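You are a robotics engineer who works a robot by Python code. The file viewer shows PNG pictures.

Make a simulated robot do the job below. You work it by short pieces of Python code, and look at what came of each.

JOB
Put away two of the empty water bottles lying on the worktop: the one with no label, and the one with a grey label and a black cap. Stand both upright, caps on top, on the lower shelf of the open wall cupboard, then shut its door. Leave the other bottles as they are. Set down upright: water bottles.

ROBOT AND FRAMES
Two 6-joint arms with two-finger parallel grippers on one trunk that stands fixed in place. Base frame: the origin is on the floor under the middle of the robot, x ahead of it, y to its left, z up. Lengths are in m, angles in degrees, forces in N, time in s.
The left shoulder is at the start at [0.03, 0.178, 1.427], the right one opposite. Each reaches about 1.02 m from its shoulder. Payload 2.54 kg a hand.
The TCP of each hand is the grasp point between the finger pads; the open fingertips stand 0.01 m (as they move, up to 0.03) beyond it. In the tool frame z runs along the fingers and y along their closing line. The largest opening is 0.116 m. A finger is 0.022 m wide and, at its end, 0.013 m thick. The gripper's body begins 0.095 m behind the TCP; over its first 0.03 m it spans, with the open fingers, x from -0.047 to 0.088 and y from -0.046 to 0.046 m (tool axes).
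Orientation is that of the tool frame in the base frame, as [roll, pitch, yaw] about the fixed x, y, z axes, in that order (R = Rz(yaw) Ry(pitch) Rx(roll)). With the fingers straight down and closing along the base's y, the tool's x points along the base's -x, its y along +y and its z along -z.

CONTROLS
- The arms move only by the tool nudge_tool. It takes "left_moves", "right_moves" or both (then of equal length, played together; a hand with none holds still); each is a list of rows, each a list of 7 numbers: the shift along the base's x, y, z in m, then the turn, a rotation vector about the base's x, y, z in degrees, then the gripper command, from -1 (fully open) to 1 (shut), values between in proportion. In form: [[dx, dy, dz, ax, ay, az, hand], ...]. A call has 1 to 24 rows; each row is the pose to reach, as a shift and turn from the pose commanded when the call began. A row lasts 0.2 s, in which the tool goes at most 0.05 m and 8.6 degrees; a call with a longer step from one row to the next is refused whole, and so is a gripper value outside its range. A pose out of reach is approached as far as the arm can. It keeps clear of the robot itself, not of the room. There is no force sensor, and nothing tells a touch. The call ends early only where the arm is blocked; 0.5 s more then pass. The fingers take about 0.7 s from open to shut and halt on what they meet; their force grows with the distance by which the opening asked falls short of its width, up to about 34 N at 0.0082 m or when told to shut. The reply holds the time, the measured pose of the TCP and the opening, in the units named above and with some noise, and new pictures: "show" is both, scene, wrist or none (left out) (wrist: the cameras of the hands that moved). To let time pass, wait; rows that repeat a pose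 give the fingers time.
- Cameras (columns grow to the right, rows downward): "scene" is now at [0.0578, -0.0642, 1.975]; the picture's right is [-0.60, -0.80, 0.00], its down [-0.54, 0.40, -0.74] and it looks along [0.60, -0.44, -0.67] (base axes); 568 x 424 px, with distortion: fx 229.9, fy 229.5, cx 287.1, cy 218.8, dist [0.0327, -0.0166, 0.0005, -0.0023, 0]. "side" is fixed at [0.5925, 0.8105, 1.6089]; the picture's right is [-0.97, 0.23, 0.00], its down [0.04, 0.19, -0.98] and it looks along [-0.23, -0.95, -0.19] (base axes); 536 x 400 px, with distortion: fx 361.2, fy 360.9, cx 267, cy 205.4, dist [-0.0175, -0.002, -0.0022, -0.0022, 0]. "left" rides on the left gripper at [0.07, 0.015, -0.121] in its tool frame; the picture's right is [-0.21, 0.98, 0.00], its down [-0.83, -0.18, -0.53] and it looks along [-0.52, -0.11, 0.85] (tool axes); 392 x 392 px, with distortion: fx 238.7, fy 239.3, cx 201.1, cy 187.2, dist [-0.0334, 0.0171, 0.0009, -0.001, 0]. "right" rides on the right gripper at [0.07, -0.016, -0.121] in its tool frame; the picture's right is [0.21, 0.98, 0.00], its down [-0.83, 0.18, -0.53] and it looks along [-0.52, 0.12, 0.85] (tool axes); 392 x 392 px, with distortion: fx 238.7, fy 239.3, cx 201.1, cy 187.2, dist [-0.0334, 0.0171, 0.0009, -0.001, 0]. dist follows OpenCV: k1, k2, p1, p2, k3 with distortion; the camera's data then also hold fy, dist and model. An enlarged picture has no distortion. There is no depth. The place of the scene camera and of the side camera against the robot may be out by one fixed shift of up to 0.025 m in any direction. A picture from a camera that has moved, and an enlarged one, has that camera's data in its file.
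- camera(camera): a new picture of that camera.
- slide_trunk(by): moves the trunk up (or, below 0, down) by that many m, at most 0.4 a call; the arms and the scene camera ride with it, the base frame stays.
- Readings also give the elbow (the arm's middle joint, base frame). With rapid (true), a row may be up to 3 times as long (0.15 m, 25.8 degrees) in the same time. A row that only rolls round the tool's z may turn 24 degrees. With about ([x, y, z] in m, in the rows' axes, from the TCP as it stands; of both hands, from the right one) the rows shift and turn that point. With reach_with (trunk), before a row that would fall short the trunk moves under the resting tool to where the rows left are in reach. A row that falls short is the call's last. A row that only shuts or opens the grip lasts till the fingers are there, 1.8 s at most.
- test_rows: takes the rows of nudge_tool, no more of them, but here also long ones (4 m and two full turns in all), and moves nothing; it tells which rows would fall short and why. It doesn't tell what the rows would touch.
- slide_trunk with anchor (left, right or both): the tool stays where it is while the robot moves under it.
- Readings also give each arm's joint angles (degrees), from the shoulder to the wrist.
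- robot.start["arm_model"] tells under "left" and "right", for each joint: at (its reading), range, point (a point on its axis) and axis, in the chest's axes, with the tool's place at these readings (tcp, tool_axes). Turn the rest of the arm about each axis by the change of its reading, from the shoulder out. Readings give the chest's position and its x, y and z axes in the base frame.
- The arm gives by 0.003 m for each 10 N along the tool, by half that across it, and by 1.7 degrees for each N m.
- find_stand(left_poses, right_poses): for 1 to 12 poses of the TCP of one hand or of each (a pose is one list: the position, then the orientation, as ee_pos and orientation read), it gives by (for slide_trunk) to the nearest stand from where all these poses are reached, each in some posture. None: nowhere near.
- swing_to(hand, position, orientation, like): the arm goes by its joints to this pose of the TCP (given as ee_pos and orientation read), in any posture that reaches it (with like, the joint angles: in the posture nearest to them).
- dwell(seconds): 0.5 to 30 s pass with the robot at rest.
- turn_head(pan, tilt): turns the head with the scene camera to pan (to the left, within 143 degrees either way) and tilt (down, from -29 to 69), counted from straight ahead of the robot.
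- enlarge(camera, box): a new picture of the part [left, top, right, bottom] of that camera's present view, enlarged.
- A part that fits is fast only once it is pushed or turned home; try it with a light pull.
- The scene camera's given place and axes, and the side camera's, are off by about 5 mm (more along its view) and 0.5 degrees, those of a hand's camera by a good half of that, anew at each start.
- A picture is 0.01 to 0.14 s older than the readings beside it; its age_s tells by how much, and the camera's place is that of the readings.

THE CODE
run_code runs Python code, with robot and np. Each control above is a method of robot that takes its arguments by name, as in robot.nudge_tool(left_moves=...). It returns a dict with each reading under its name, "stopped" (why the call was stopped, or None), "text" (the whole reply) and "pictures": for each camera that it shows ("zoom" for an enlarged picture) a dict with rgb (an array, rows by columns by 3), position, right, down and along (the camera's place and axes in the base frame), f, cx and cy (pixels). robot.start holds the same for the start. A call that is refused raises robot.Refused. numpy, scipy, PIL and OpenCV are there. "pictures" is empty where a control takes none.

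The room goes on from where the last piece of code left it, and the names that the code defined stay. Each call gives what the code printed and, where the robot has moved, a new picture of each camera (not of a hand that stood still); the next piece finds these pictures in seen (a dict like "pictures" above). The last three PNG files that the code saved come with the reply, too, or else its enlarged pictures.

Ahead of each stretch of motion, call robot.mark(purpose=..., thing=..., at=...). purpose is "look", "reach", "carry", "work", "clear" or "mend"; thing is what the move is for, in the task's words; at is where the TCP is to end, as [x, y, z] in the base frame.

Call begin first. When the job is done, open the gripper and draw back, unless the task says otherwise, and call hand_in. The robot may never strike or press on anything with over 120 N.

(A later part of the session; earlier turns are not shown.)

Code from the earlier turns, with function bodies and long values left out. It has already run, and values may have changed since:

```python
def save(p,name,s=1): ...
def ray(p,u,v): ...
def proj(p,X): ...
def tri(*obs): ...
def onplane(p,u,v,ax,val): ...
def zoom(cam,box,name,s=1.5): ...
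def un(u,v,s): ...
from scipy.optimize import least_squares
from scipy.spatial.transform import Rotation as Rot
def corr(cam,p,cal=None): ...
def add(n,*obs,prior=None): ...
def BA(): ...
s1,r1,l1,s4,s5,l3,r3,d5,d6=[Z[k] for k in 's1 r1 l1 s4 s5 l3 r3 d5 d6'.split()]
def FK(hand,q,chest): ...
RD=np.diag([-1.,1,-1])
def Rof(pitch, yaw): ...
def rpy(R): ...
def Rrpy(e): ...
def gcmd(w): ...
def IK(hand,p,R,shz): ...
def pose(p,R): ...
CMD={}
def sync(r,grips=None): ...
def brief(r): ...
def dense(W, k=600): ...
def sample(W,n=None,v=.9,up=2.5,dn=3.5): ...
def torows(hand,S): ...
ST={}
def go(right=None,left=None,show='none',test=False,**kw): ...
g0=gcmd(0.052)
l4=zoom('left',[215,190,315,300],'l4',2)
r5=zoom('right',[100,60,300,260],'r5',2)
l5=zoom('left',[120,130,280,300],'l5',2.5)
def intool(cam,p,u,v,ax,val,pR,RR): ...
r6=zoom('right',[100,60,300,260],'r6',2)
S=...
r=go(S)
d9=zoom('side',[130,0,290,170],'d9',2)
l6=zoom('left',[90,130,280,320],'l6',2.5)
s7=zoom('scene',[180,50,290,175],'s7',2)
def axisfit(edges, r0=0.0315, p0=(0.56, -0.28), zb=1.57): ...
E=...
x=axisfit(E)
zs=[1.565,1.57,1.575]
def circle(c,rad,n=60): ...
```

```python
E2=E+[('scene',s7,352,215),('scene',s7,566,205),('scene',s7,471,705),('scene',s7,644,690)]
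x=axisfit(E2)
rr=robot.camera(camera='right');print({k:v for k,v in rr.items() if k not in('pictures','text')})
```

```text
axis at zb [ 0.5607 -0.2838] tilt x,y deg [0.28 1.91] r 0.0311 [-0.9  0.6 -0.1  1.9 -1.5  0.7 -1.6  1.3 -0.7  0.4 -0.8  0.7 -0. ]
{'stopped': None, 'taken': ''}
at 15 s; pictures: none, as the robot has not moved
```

```python
def Rof(pitch,yaw,roll=0):
    return Rot.from_euler('yxz',[-pitch,roll,yaw],degrees=True).as_matrix()@RD
def torows(hand,S):
    p0,R0_,_=CMD[hand]
    return [[float(x) for x in np.r_[q[:3]-p0,np.degrees(Rot.from_matrix(Rof(q[3],q[4],q[6] if len(q)>6 else 0)@R0_.T).as_rotvec()),np.clip(q[5],-1,1)]] for q in S]
def go(right=None,left=None,show='none',test=False,**kw):
    a={}
    if right is not None:a['right_moves']=torows('right',right)
    if left is not None:a['left_moves']=torows('left',left)
    if test:
        print(robot.test_rows(**a)['text']);return
    r=robot.nudge_tool(**a,**({} if show=='none' else dict(show=show)),**kw)
    for h,S in(('right',right),('left',left)):
        if S is not None:
            q=list(S[-1])+[0]*(7-len(S[-1]));CMD[h]=[np.array(q[:3]),Rof(q[3],q[4],q[6]),q[5]];ST[h]=q
    brief(r)
    if r['stopped']: print(r['text'])
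    return r
def resync_pos(r,h='right'):
    CMD[h][0]=np.array(r[h+'_ee_pos'],float);ST[h]=list(CMD[h][0])+list(ST[h][3:])+[0]*(7-len(ST[h]))
resync_pos(r)
S=sample([ST['right'],[0.655,-0.297,1.7955,80.2,-10.5,1,1.6],[0.688,-0.303,1.788,80.2,-10.5,1,1.6],[0.69,-0.3035,1.7715,80.2,-10.5,1,1.6]],v=.5,up=2,dn=5)
print(S.round(4)[:,:3])
r=go(S)
s8=zoom('scene',[150,50,290,175],'s8',2)
l7=zoom('left',[150,130,280,300],'l7',2.5)
```

```text
[[ 0.5573 -0.2783  1.7985]
 [ 0.5779 -0.2823  1.7983]
 [ 0.6007 -0.2867  1.7979]
 [ 0.6235 -0.2911  1.7971]
 [ 0.6463 -0.2954  1.796 ]
 [ 0.6673 -0.2992  1.7943]
 [ 0.6834 -0.3021  1.7909]
 [ 0.6894 -0.3033  1.7817]
 [ 0.69   -0.3035  1.7743]
 [ 0.69   -0.3035  1.7715]]
stopped: None t 17.5
left [0.3575, 0.1611, 1.6417] [-179.7, 50.0, 135.3] 0.1162 [30.9, -25.1, 0.0, 57.9, 49.1, 79.3, -80.6]
right [0.6869, -0.3037, 1.7743] [170.4, 80.9, 159.7] 0.0303 [11.0, 6.2, 0.0, 61.8, 2.5, 8.9, -1.0]
chest [0.0008, 0.0014, 1.3061]
at 18 s; pictures: scene, right, side, s8.png, l7.png
```

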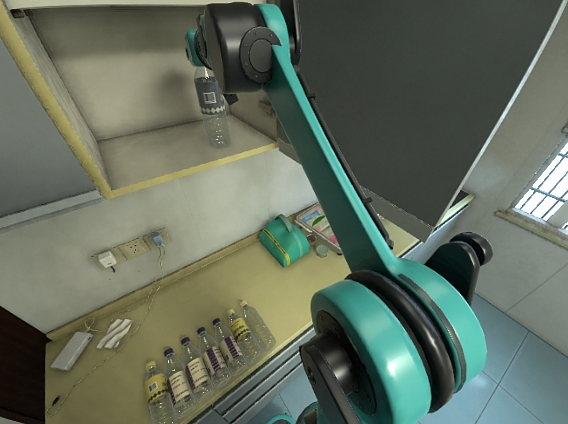

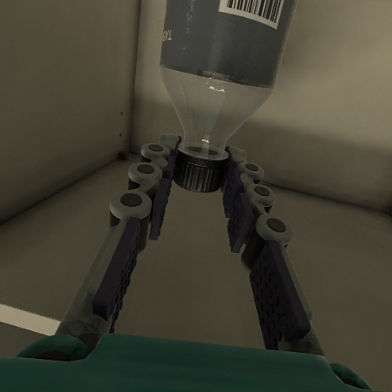

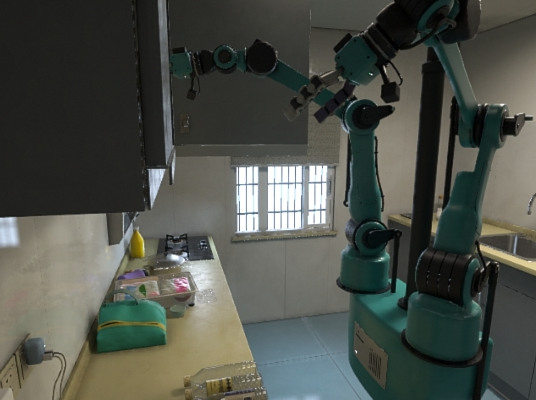

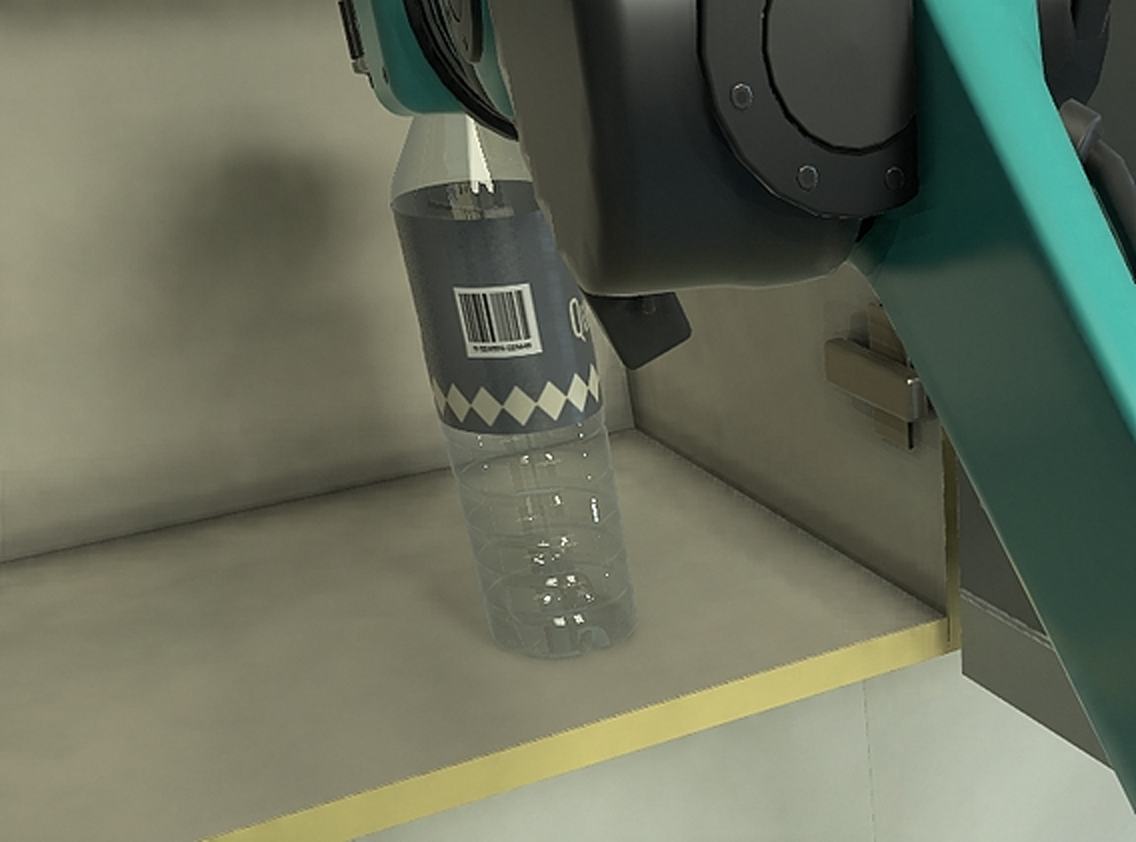

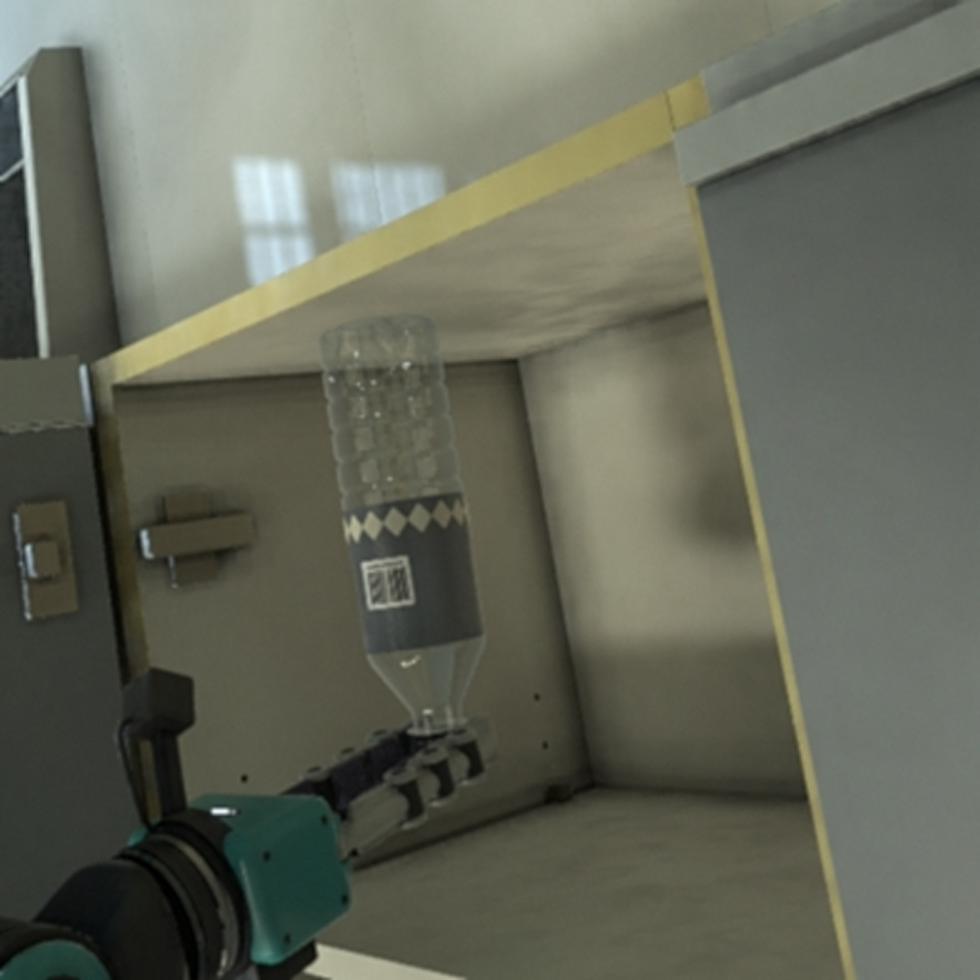

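```python
E=[('scene',s8,392,207),('scene',s8,489,620),('scene',s8,635,605),('scene',s8,604,400),('left',l7,367,652),('left',l7,484,634),('left',l7,322,345),('left',l7,437,335)]
x=axisfit(E,p0=(0.70,-0.30),zb=1.551)
for z in (1.548,1.551,1.554):
    print(z,proj(corr('left',l7),circle([x[0],x[1],z],0.026))[:,1].min().round(1),proj(corr('scene',s8),circle([x[0],x[1],z],0.026))[:,1].max().round(1))
s9=zoom('scene',[215,285,295,365],'s9',1.5)
print(onplane(corr('scene',seen['scene']),243,303,2,0.852))
```

```text
axis at zb [ 0.7092 -0.3075] tilt x,y deg [-0.88  0.33] r 0.0313 [ 0.6  0.5 -0.1  1.1 -0.7 -0.7 -0.4 -0.4 -0. ]
1.548 309.1 662.2
1.551 314.6 655.7
1.554 320.2 649.1
[ 0.5965 -0.2256  0.852 ]
at 18 s; pictures: s9.png
```

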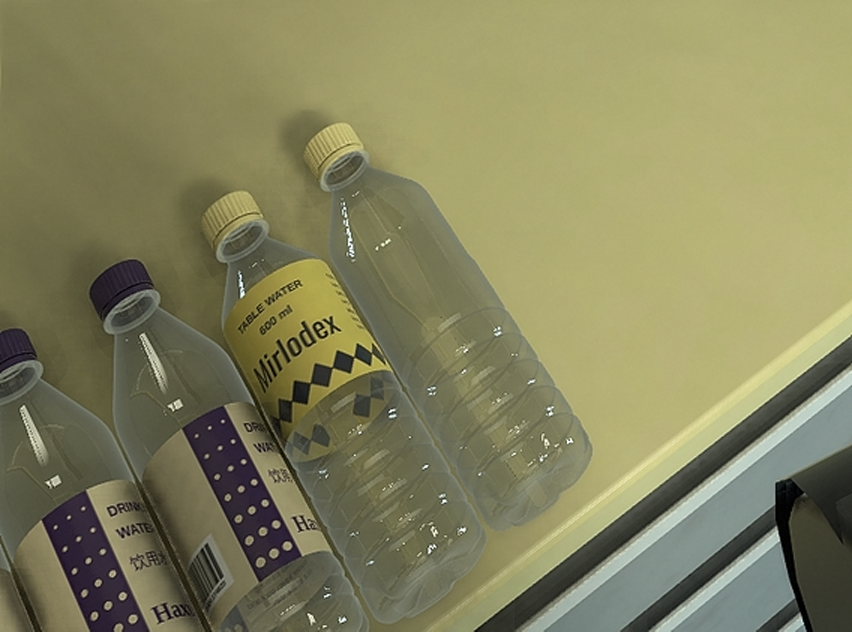

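```python
robot.mark(purpose='clear',thing='water bottle with a grey label and a black cap',at=[0.555,-0.275,1.745])
a=list(ST['right']);a[5]=g0
S=sample([a,[0.60,-0.287,1.772,80,-10.5,g0,1.0],[0.555,-0.275,1.745,77,-10.3,g0,0]],v=.75,up=2.5,dn=2)
S=np.vstack([a,S]);print(S[:,:3].round(3))
r=go(S)
s10=zoom('scene',[150,40,290,175],'s10',1.5)
```

```text
[[ 0.69  -0.304  1.772]
 [ 0.679 -0.302  1.772]
 [ 0.654 -0.298  1.772]
 [ 0.619 -0.291  1.772]
 [ 0.585 -0.283  1.768]
 [ 0.562 -0.277  1.752]
 [ 0.555 -0.275  1.745]]
stopped: None t 19.7
left [0.3589, 0.1607, 1.6403] [-179.6, 49.9, 135.3] 0.1162 [30.8, -25.0, 0.0, 58.0, 49.1, 79.2, -80.5]
right [0.5551, -0.2774, 1.7434] [-179.8, 77.3, 169.7] 0.0518 [10.9, -15.9, 0.0, 62.3, 2.0, 12.7, -2.1]
chest [0.0017, -0.0006, 1.3055]
at 20 s; pictures: scene, right, side, s10.png
```

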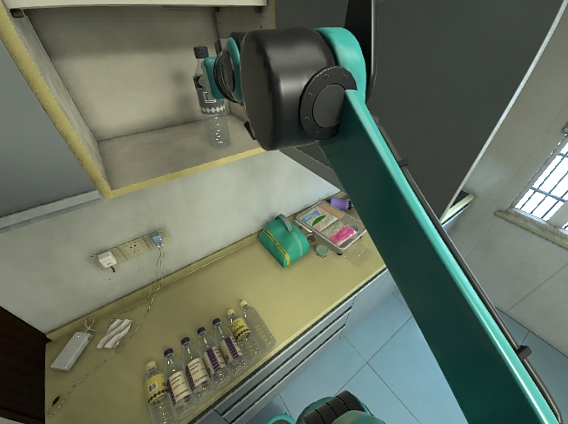

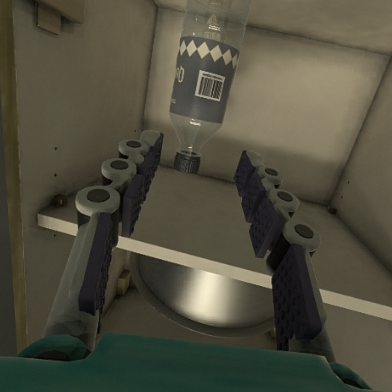

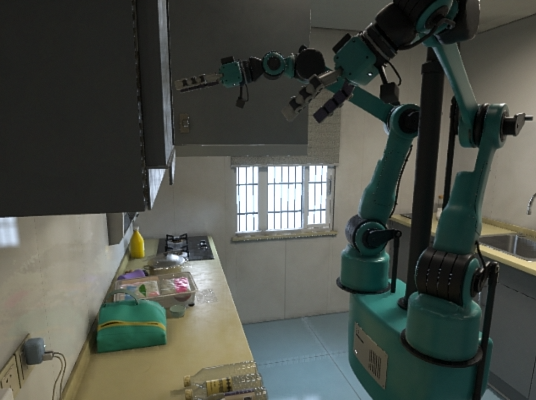

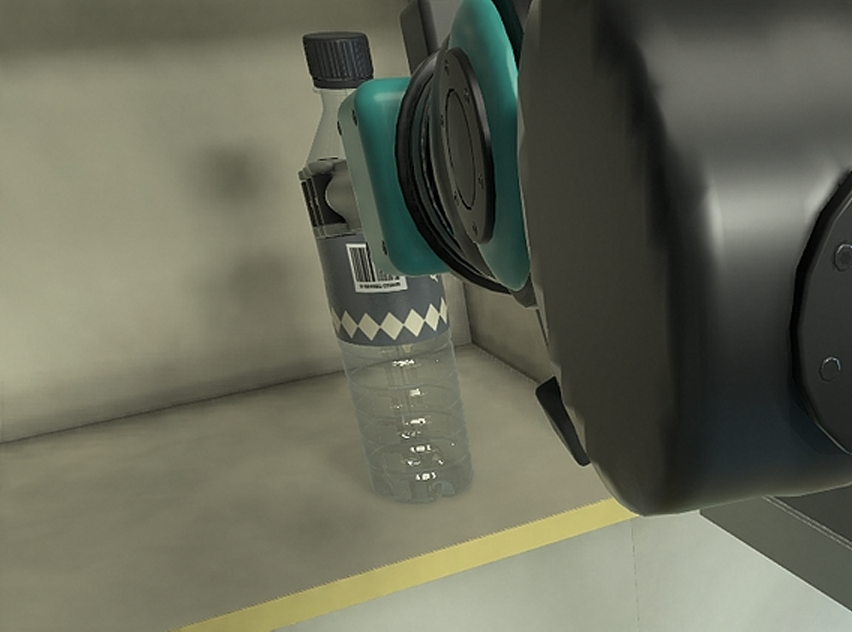

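```python
resync_pos(r)
S=sample([ST['right'],[0.552,-0.262,1.52,60,-8,g0,0],[0.578,-0.24,1.22,22,-4,g0,0],[0.6085,-0.2265,0.94,-10,0.5,g0,0]],v=.9)
print(len(S))
robot.mark(purpose='reach',thing='water bottle with no label',at=[0.596,-0.2265,0.865])
r=go(S)
r7=zoom('right',[100,60,300,260],'r7',2)
d10=zoom('side',[150,300,270,400],'d10',2)
```

```text
21
stopped: None t 24.5
left [0.3585, 0.1606, 1.6404] [-179.6, 49.9, 135.3] 0.1162 [31.1, -25.3, 0.0, 57.8, 49.2, 79.4, -80.8]
right [0.6029, -0.2255, 0.939] [-179.9, -9.8, -179.6] 0.0518 [4.3, 66.4, 0.0, 144.5, -1.0, 99.7, -4.9]
chest [0.0026, -0.0011, 1.305]
at 25 s; pictures: scene, right, side, r7.png, d10.png
```

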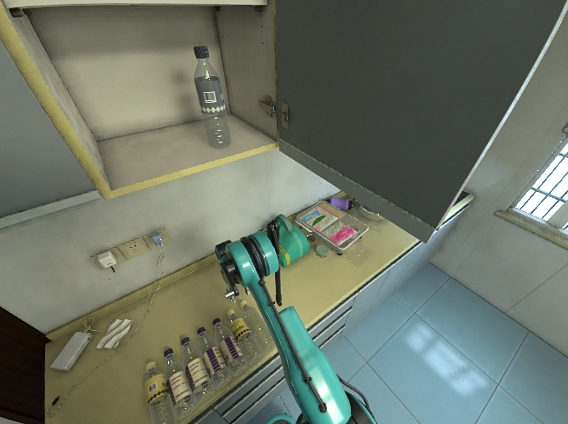

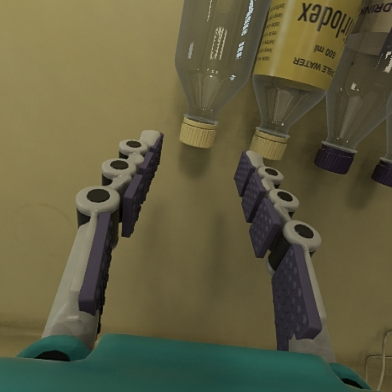

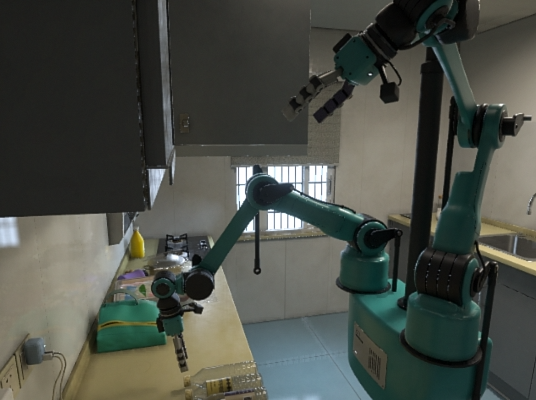

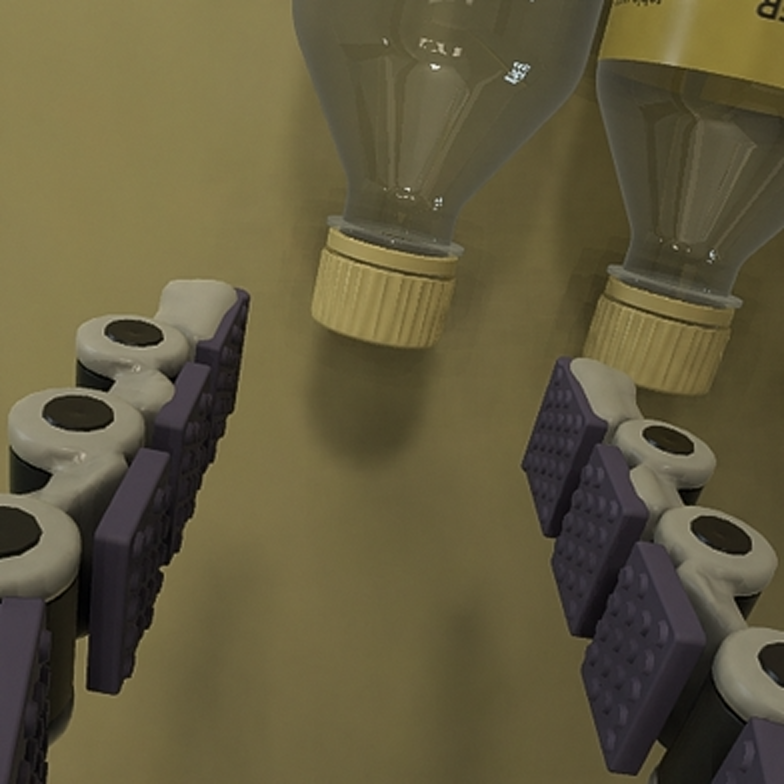

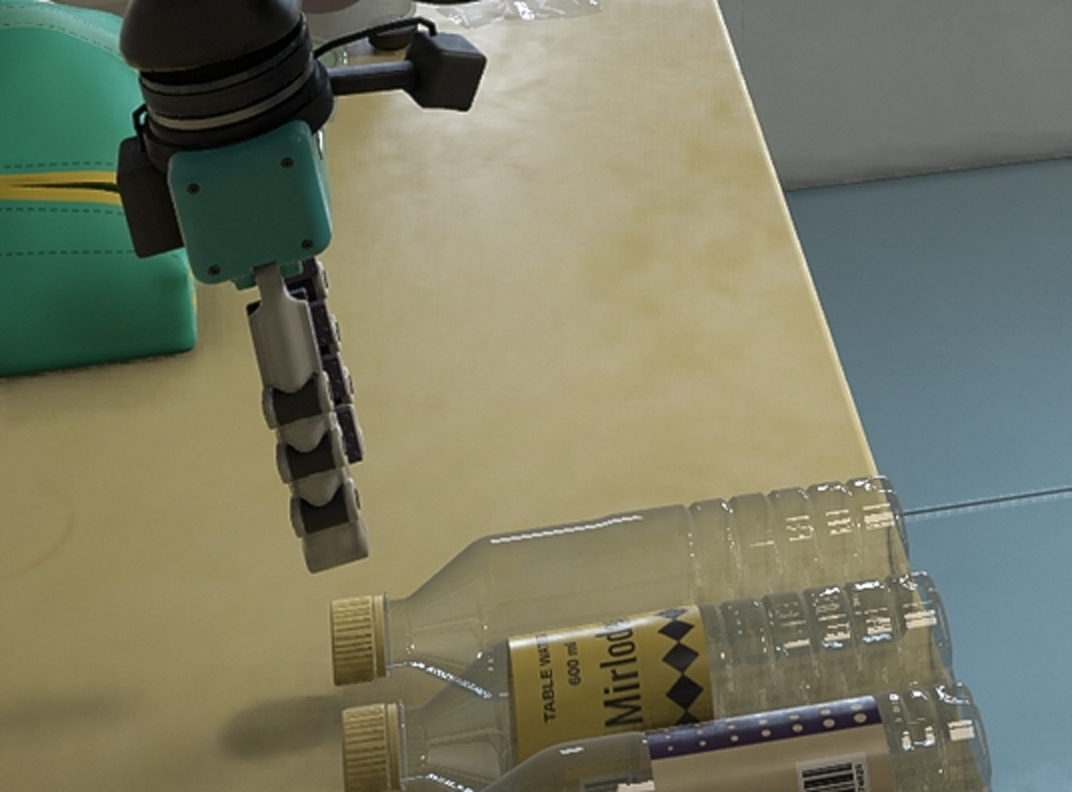

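```python
c=corr('right',r7)
print(c['position'],r7['position'])
pts=[onplane(c,u,v,2,0.852) for u,v in[(312,306),(445,330),(329,229),(459,256),(384,290)]]
print(pts)
pp=[]
for i in range(5):
    p=robot.camera(camera='right')['pictures']['right'];pp.append(p['position'])
print(np.round(pp,4))
print('tcp from cam',np.mean(pp,0)-Rrpy(r['right_orientation'])@[0.07,-0.016,-0.121], r7['position']-Rrpy(r['right_orientation'])@[0.07,-0.016,-0.121])
print('first: ',r5['position']-Rrpy([-179.7,-10.2,179.8])@[0.07,-0.016,-0.121], r6['position']-Rrpy([-179.7,-10.3,179.8])@[0.07,-0.016,-0.121])
print(FK('right',r['right_joint angles'],r['chest position'])[3]+0.245*Rrpy(r['right_orientation'])[:,2])
print(FK('right',[10.5, 66.5, 0.0, 140.6, -2.0, 99.7, -10.5],[0.0032, -0.0004, 1.3068])[3]+0.245*Rrpy([-179.7,-10.2,179.8])[:,2])
print(FK('right',[10.3, 76.5, 0.0, 148.5, -2.0, 99.9, -10.3],[0.0032, -0.0004, 1.3068])[3]+0.245*Rrpy([-179.7,-10.3,179.8])[:,2])
```

```text
[ 0.55609998 -0.2391776   1.06623139] [ 0.554  -0.2412  1.0709]
[array([ 0.5988, -0.2421,  0.852 ]), array([ 0.5977, -0.2107,  0.852 ]), array([ 0.5812, -0.2416,  0.852 ]), array([ 0.5806, -0.2117,  0.852 ]), array([ 0.5917, -0.2267,  0.852 ])]
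[[ 0.554  -0.2412  1.0709]
 [ 0.554  -0.2412  1.0709]
 [ 0.554  -0.2412  1.0709]
 [ 0.554  -0.2412  1.0709]
 [ 0.554  -0.2412  1.0709]]
tcp from cam [ 0.60226708 -0.22507385  0.93972364] [ 0.60226708 -0.22507385  0.93972364]
first:  [ 0.61040525 -0.2932995   0.95363558] [ 0.59467555 -0.2874987   0.86795296]
[ 0.60014293 -0.22482322  0.94071155]
[ 0.60808544 -0.29360371  0.95575281]
[ 0.59126278 -0.28838124  0.871296  ]
at 25 s; pictures: none, as the robot has not moved
```

```python
resync_pos({'right_ee_pos':[0.6025,-0.2252,0.9395]})
S=sample([ST['right'],[0.5945,-0.2270,0.865,-10,0.5,g0,0]],v=.55,up=1.5,dn=3)
S=np.vstack([S,S[-1]]);S[-1,5]=1
r=go(S)
r8=zoom('right',[100,60,300,260],'r8',2)
d11=zoom('side',[150,300,270,400],'d11',2)
```

```text
stopped: None t 26.9
left [0.3587, 0.1609, 1.6403] [-179.6, 49.9, 135.3] 0.1162 [31.1, -25.3, 0.0, 57.8, 49.2, 79.4, -80.8]
right [0.598, -0.228, 0.8642] [180.0, -10.2, -179.6] 0.0298 [4.6, 76.5, 0.0, 149.3, -0.9, 100.0, -5.2]
chest [0.0026, -0.001, 1.305]
at 27 s; pictures: scene, right, side, r8.png, d11.png
```

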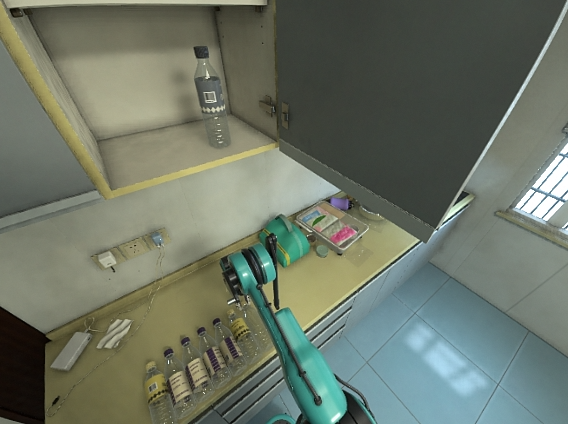

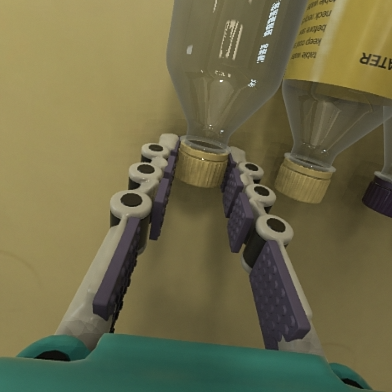

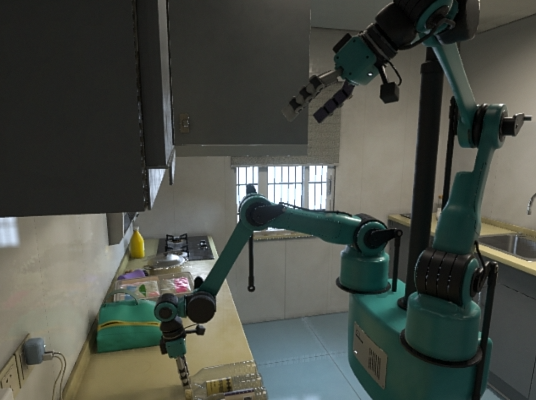

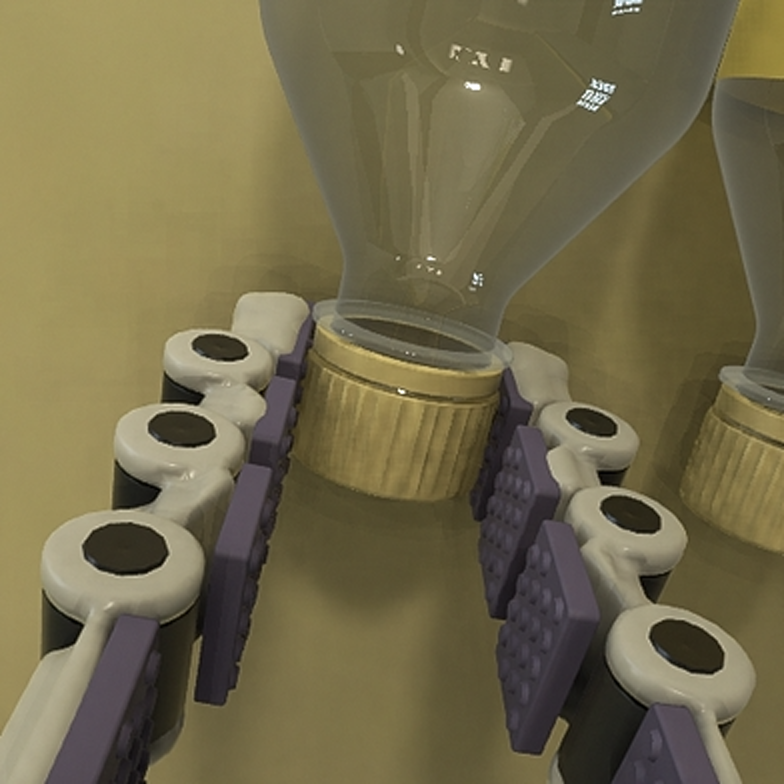

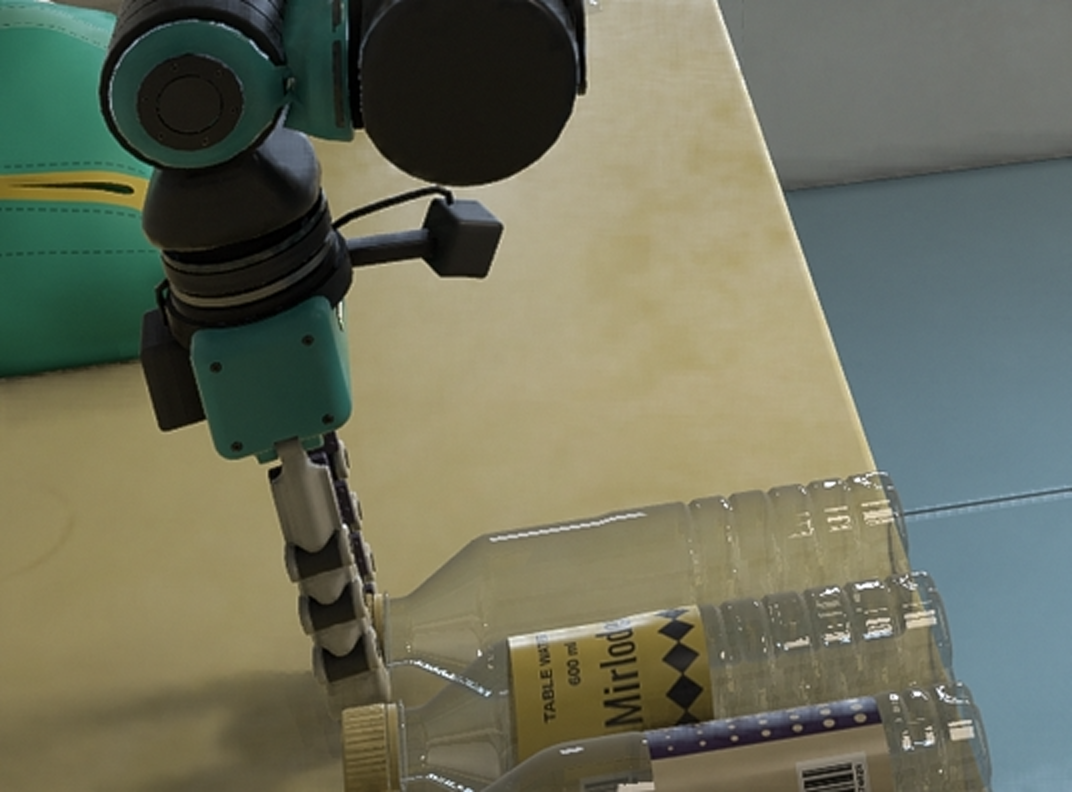

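```python
resync_pos(r)
S=sample([ST['right'],[0.596,-0.230,0.96,-8,0.3,1,0],[0.58,-0.222,1.20,22,-2.5,1,0],[0.548,-0.205,1.50,60,-3,1,0],[0.538,-0.193,1.73,78,-1.7,1,0],[0.548,-0.191,1.799,80,-1.4,1,0]],n=24,up=3.5,dn=3.5)
print(np.linalg.norm(np.diff(S[:,:3],axis=0),axis=1).max())
go(S,test=True)
robot.mark(purpose='carry',thing='water bottle with no label',at=[0.69,-0.194,1.777])
r=go(S)
d12=zoom('side',[130,0,290,170],'d12',2)
l8=zoom('left',[110,120,300,310],'l8',2.5)
s11=zoom('scene',[120,40,260,190],'s11',2)
```

```text
0.044910449239023015
every row is in reach
stopped: None t 32.2
left [0.3587, 0.1609, 1.6404] [-179.6, 49.9, 135.3] 0.1162 [30.8, -25.1, 0.0, 58.0, 49.1, 79.3, -80.6]
right [0.5488, -0.1896, 1.8002] [-179.3, 80.1, 179.2] 0.0298 [0.9, -14.2, 0.0, 53.5, -3.8, 9.9, 3.7]
chest [0.0008, 0.0016, 1.306]
at 32 s; pictures: scene, right, side, d12.png, l8.png, s11.png
```

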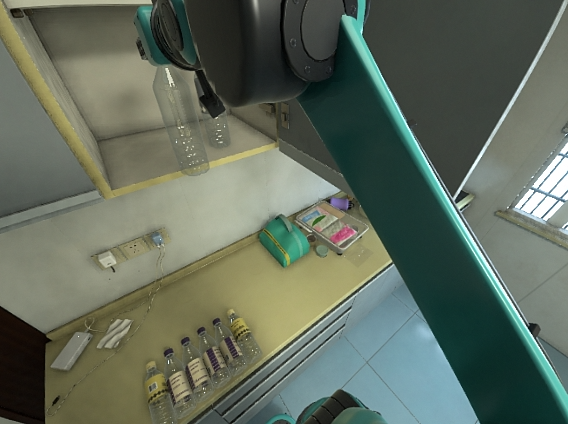

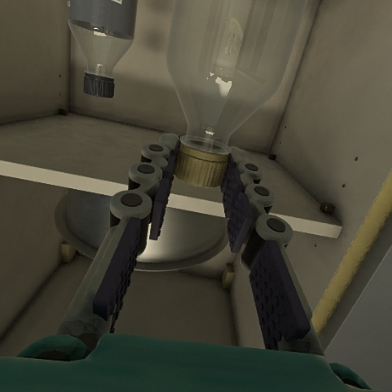

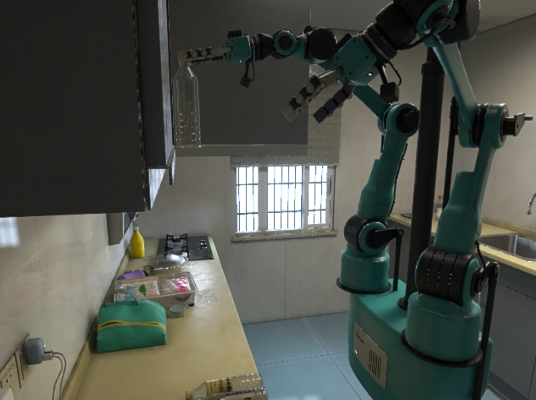

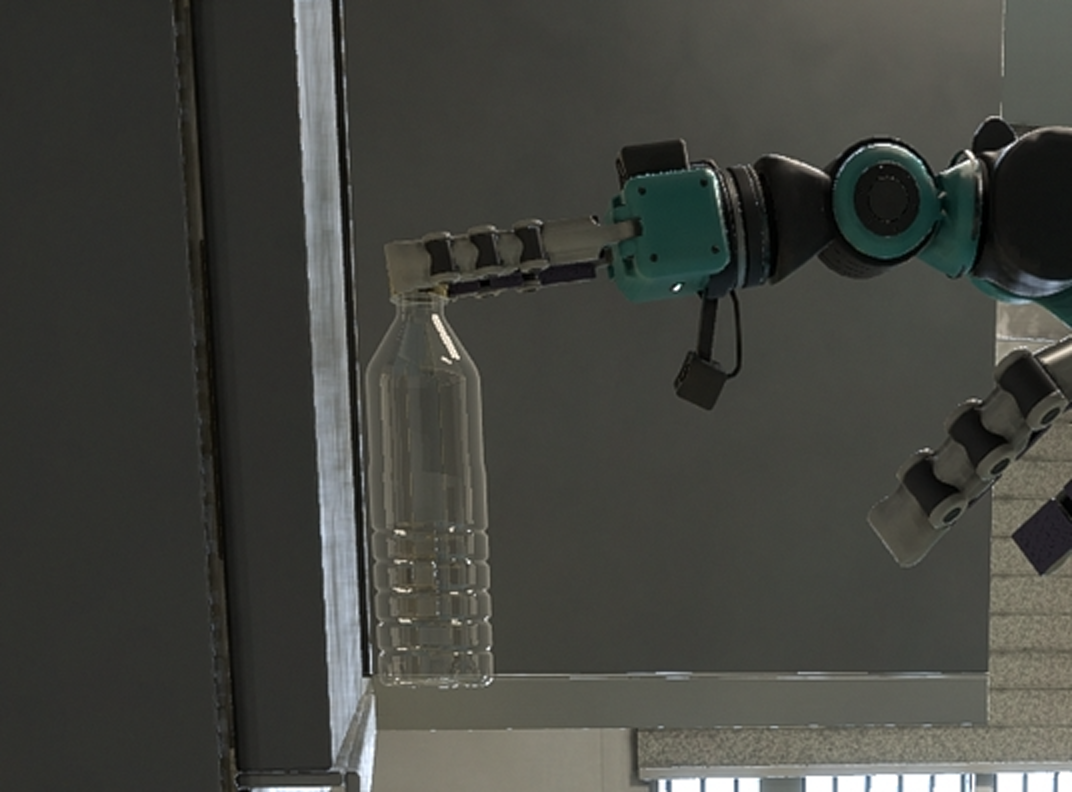

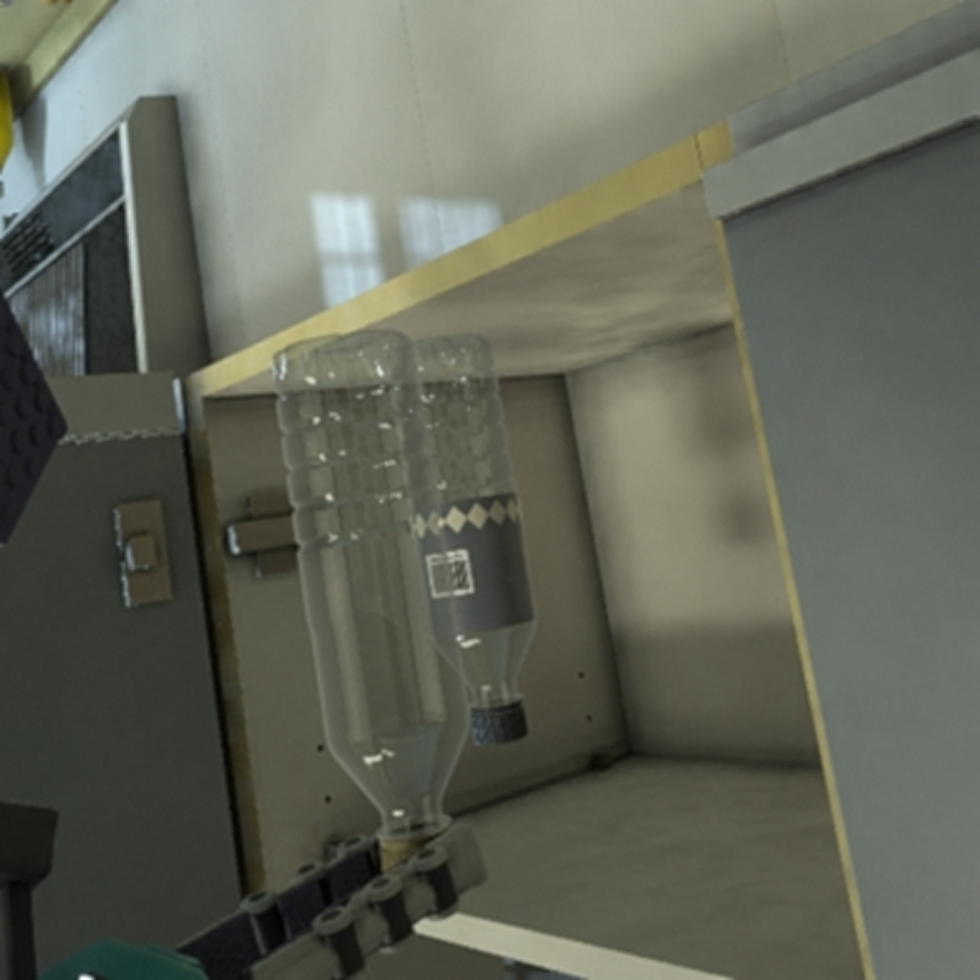

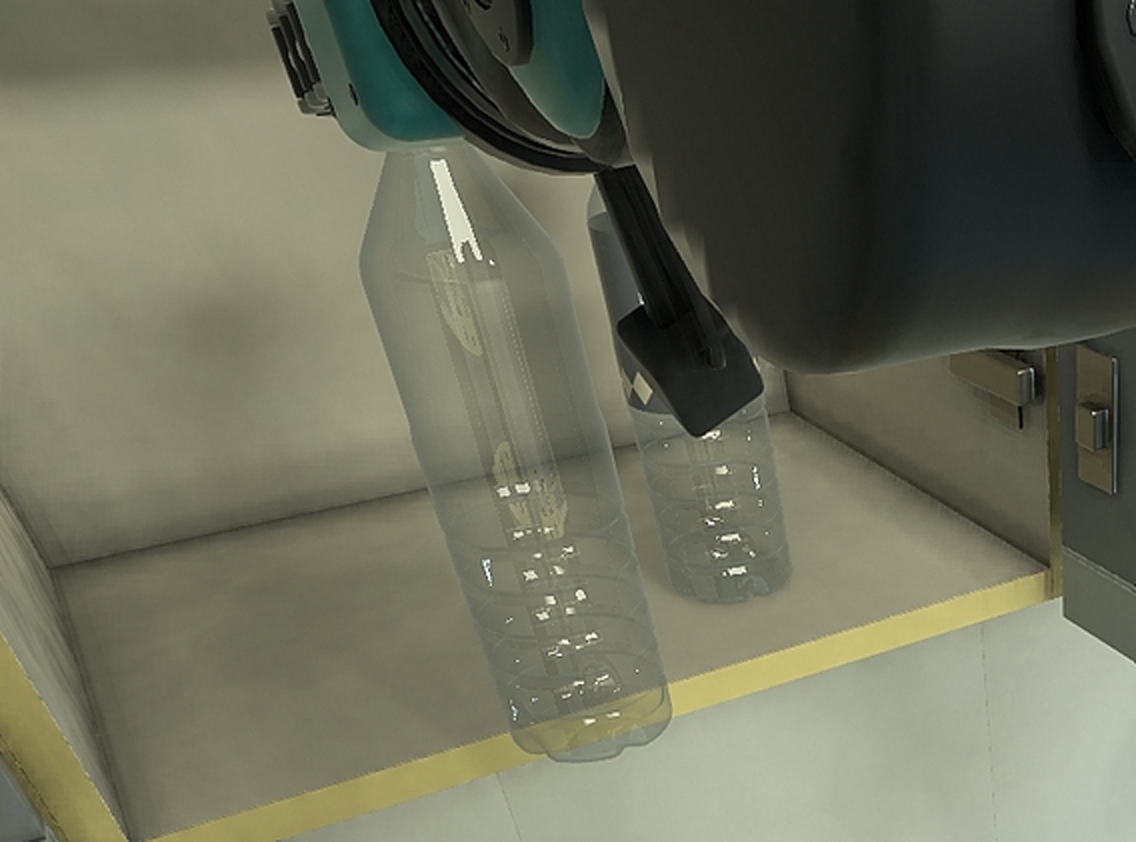

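```python
E=[('side',d12,366,385),('side',d12,481,385),('side',d12,379,670),('side',d12,494,670),('left',l8,323,720),('left',l8,469,700),('left',l8,274,375),('left',l8,415,360),
('scene',s11,362,280),('scene',s11,569,275),('scene',s11,506,718),('scene',s11,670,700)]
x=axisfit(E,p0=(0.56,-0.19),zb=1.575)
for z in (1.57,1.575,1.58):
    print(z,proj(corr('side',d12),circle([x[0],x[1],z],0.026))[:,1].max().round(1),proj(corr('left',l8),circle([x[0],x[1],z],0.026))[:,1].min().round(1),proj(corr('scene',s11),circle([x[0],x[1],z],0.026))[:,1].max().round(1))
```

```text
axis at zb [ 0.5599 -0.1842] tilt x,y deg [ 0.4  -0.71] r 0.0314 [-1.3  0.6 -0.2  1.3 -1.3  1.3 -1.1  1.  -0.9  0.5 -0.6  0.7 -0. ]
1.57 696.6 321.7 770.0
1.575 687.4 333.0 759.1
1.58 678.3 344.3 748.1
at 32 s; pictures: none, as the robot has not moved
```

```python
resync_pos(r)
S=sample([ST['right'],[0.655,-0.192,1.798,80.1,-1.4,1,-0.7],[0.688,-0.1928,1.791,80.1,-1.4,1,-0.7],[0.69,-0.193,1.7757,80.1,-1.4,1,-0.7]],v=.5,up=2,dn=5)
r=go(S)
s12=zoom('scene',[120,40,260,190],'s12',2)
l9=zoom('left',[150,130,280,300],'l9',2.5)
```

```text
stopped: None t 34.6
left [0.358, 0.1609, 1.6422] [-179.8, 49.9, 135.3] 0.1162 [30.9, -25.1, 0.0, 57.9, 49.1, 79.3, -80.6]
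right [0.6896, -0.1935, 1.7778] [-174.2, 80.5, -176.0] 0.0298 [1.1, 5.2, 0.0, 60.5, -3.8, 9.4, 2.9]
chest [0.0015, -0.0001, 1.3061]
at 35 s; pictures: scene, right, side, s12.png, l9.png
```

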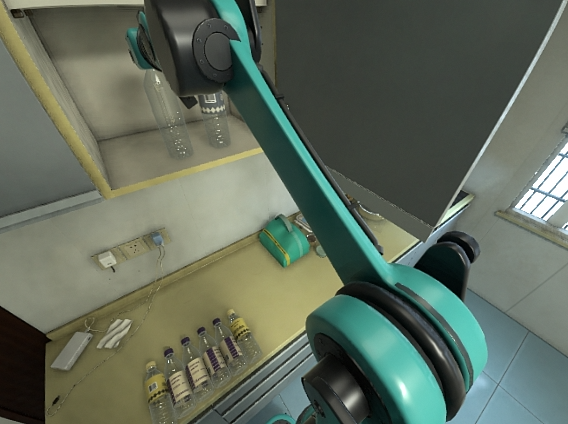

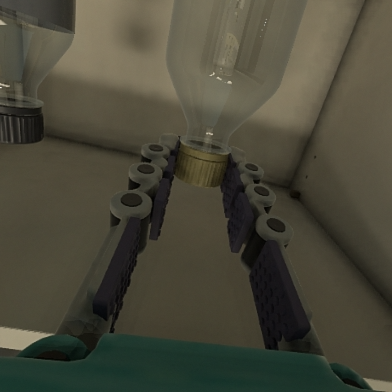

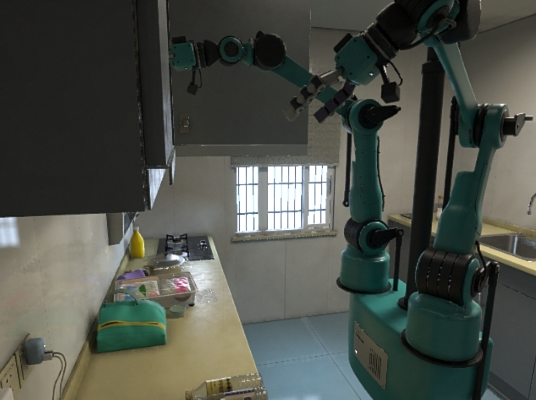

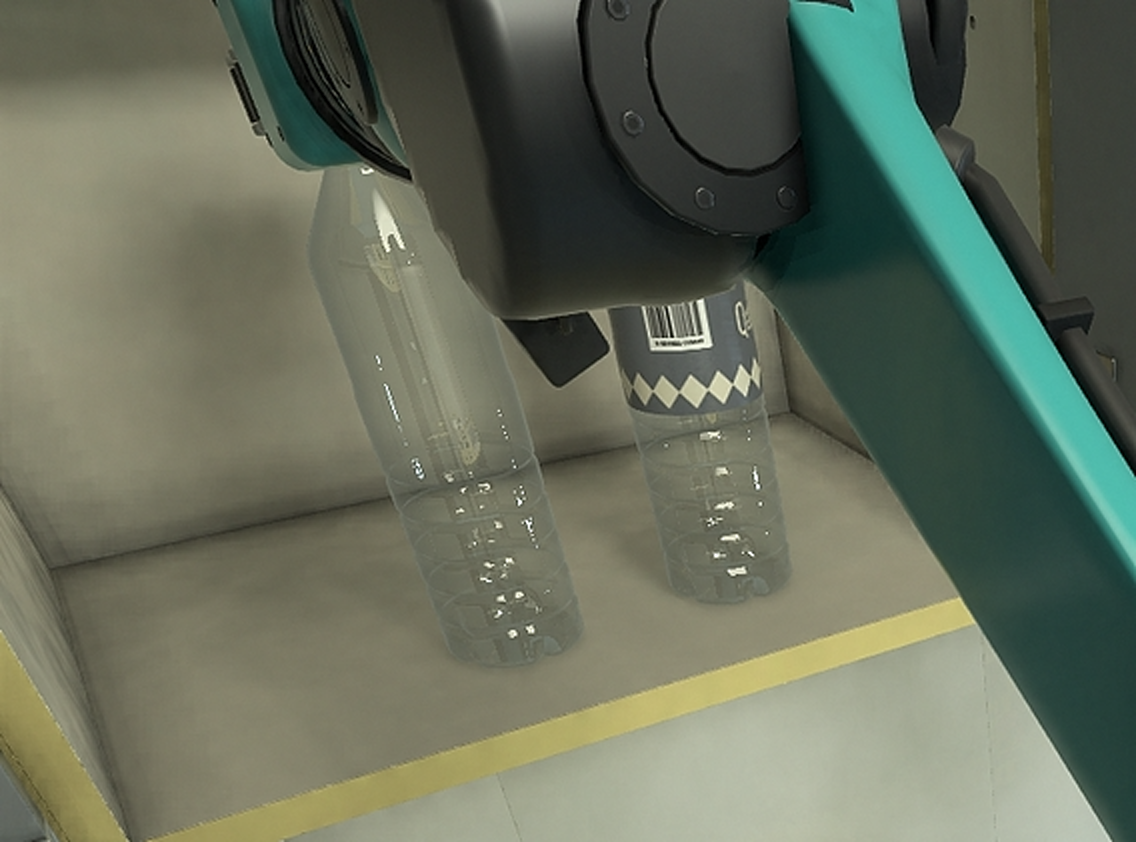

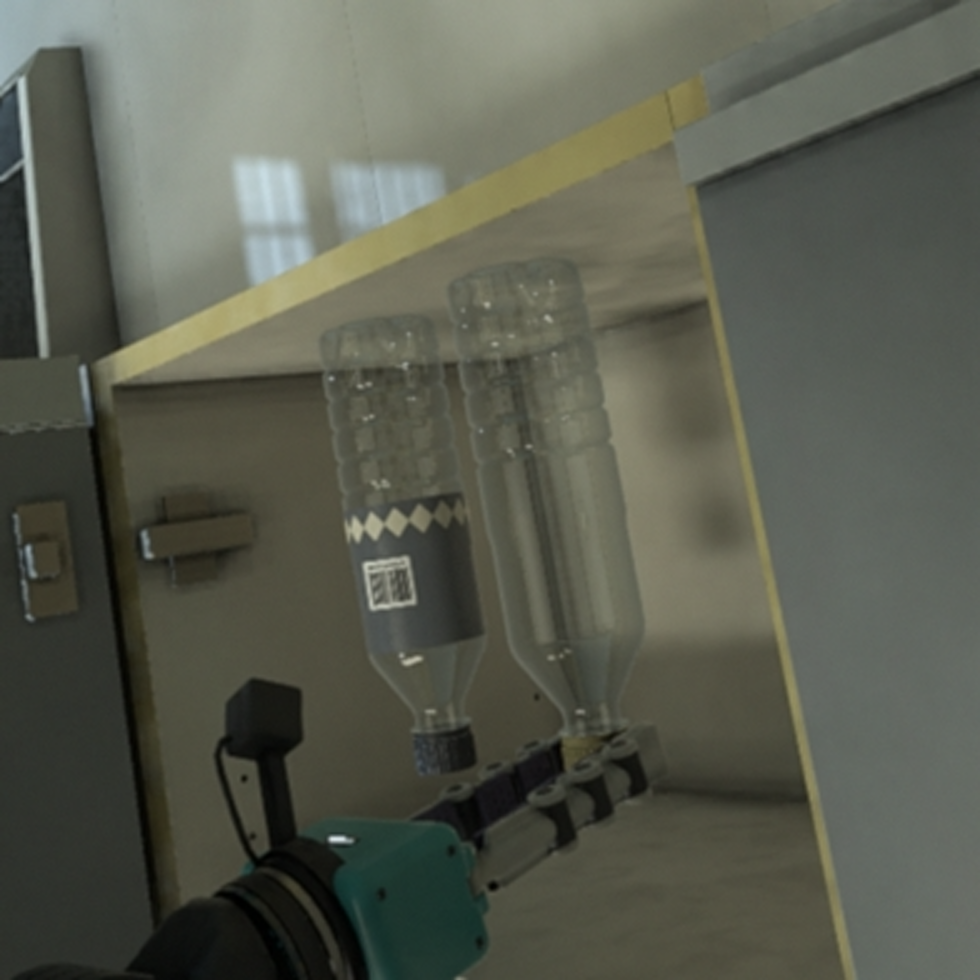

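```python
E=[('scene',s12,310,270),('scene',s12,441,635),('scene',s12,582,620),('scene',s12,538,450),('left',l9,507,630),('left',l9,644,615),('left',l9,450,300),('left',l9,584,285)]
x=axisfit(E,p0=(0.70,-0.19),zb=1.551)
for z in (1.548,1.551,1.554):
    print(z,proj(corr('left',l9),circle([x[0],x[1],z],0.026))[:,1].min().round(1),proj(corr('scene',s12),circle([x[0],x[1],z],0.026))[:,1].max().round(1))
print('left door slab corner',tri((corr('left',l4),462,627),(corr('scene',s5),800,620),(corr('left',l5),779,187)))
if np.degrees(np.hypot(*x[2:4]))<2:
    robot.mark(purpose='clear',thing='water bottle with no label',at=[0.555,-0.19,1.765])
    a=list(ST['right']);a[5]=g0
    S=sample([a,[0.60,-0.191,1.776,80,-1.4,g0,-0.3],[0.555,-0.190,1.765,80,-1.3,g0,0]],v=.75,up=2.5,dn=2)
    r=go(np.vstack([a,S]))
```

```text
axis at zb [ 0.7078 -0.1927] tilt x,y deg [ 0.31 -0.41] r 0.032 [ 0.7  0.5 -0.1  1.3 -0.8 -0.8 -0.4 -0.4  0. ]
1.548 254.9 670.5
1.551 261.2 664.8
1.554 267.6 659.0
left door slab corner (array([0.5993, 0.006 , 1.5729]), [0.0005, 0.0008, 0.0003])
stopped: None t 37.7
left [0.3592, 0.1619, 1.6409] [-179.6, 49.9, 135.3] 0.1162 [30.9, -25.0, 0.0, 57.9, 49.1, 79.4, -80.6]
right [0.5545, -0.1906, 1.7643] [-179.9, 80.0, 178.4] 0.0513 [1.4, -16.6, 0.0, 60.3, -0.8, 9.9, 0.8]
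chest [0.0014, -0.0003, 1.3055]
at 38 s; pictures: scene, right, side
```

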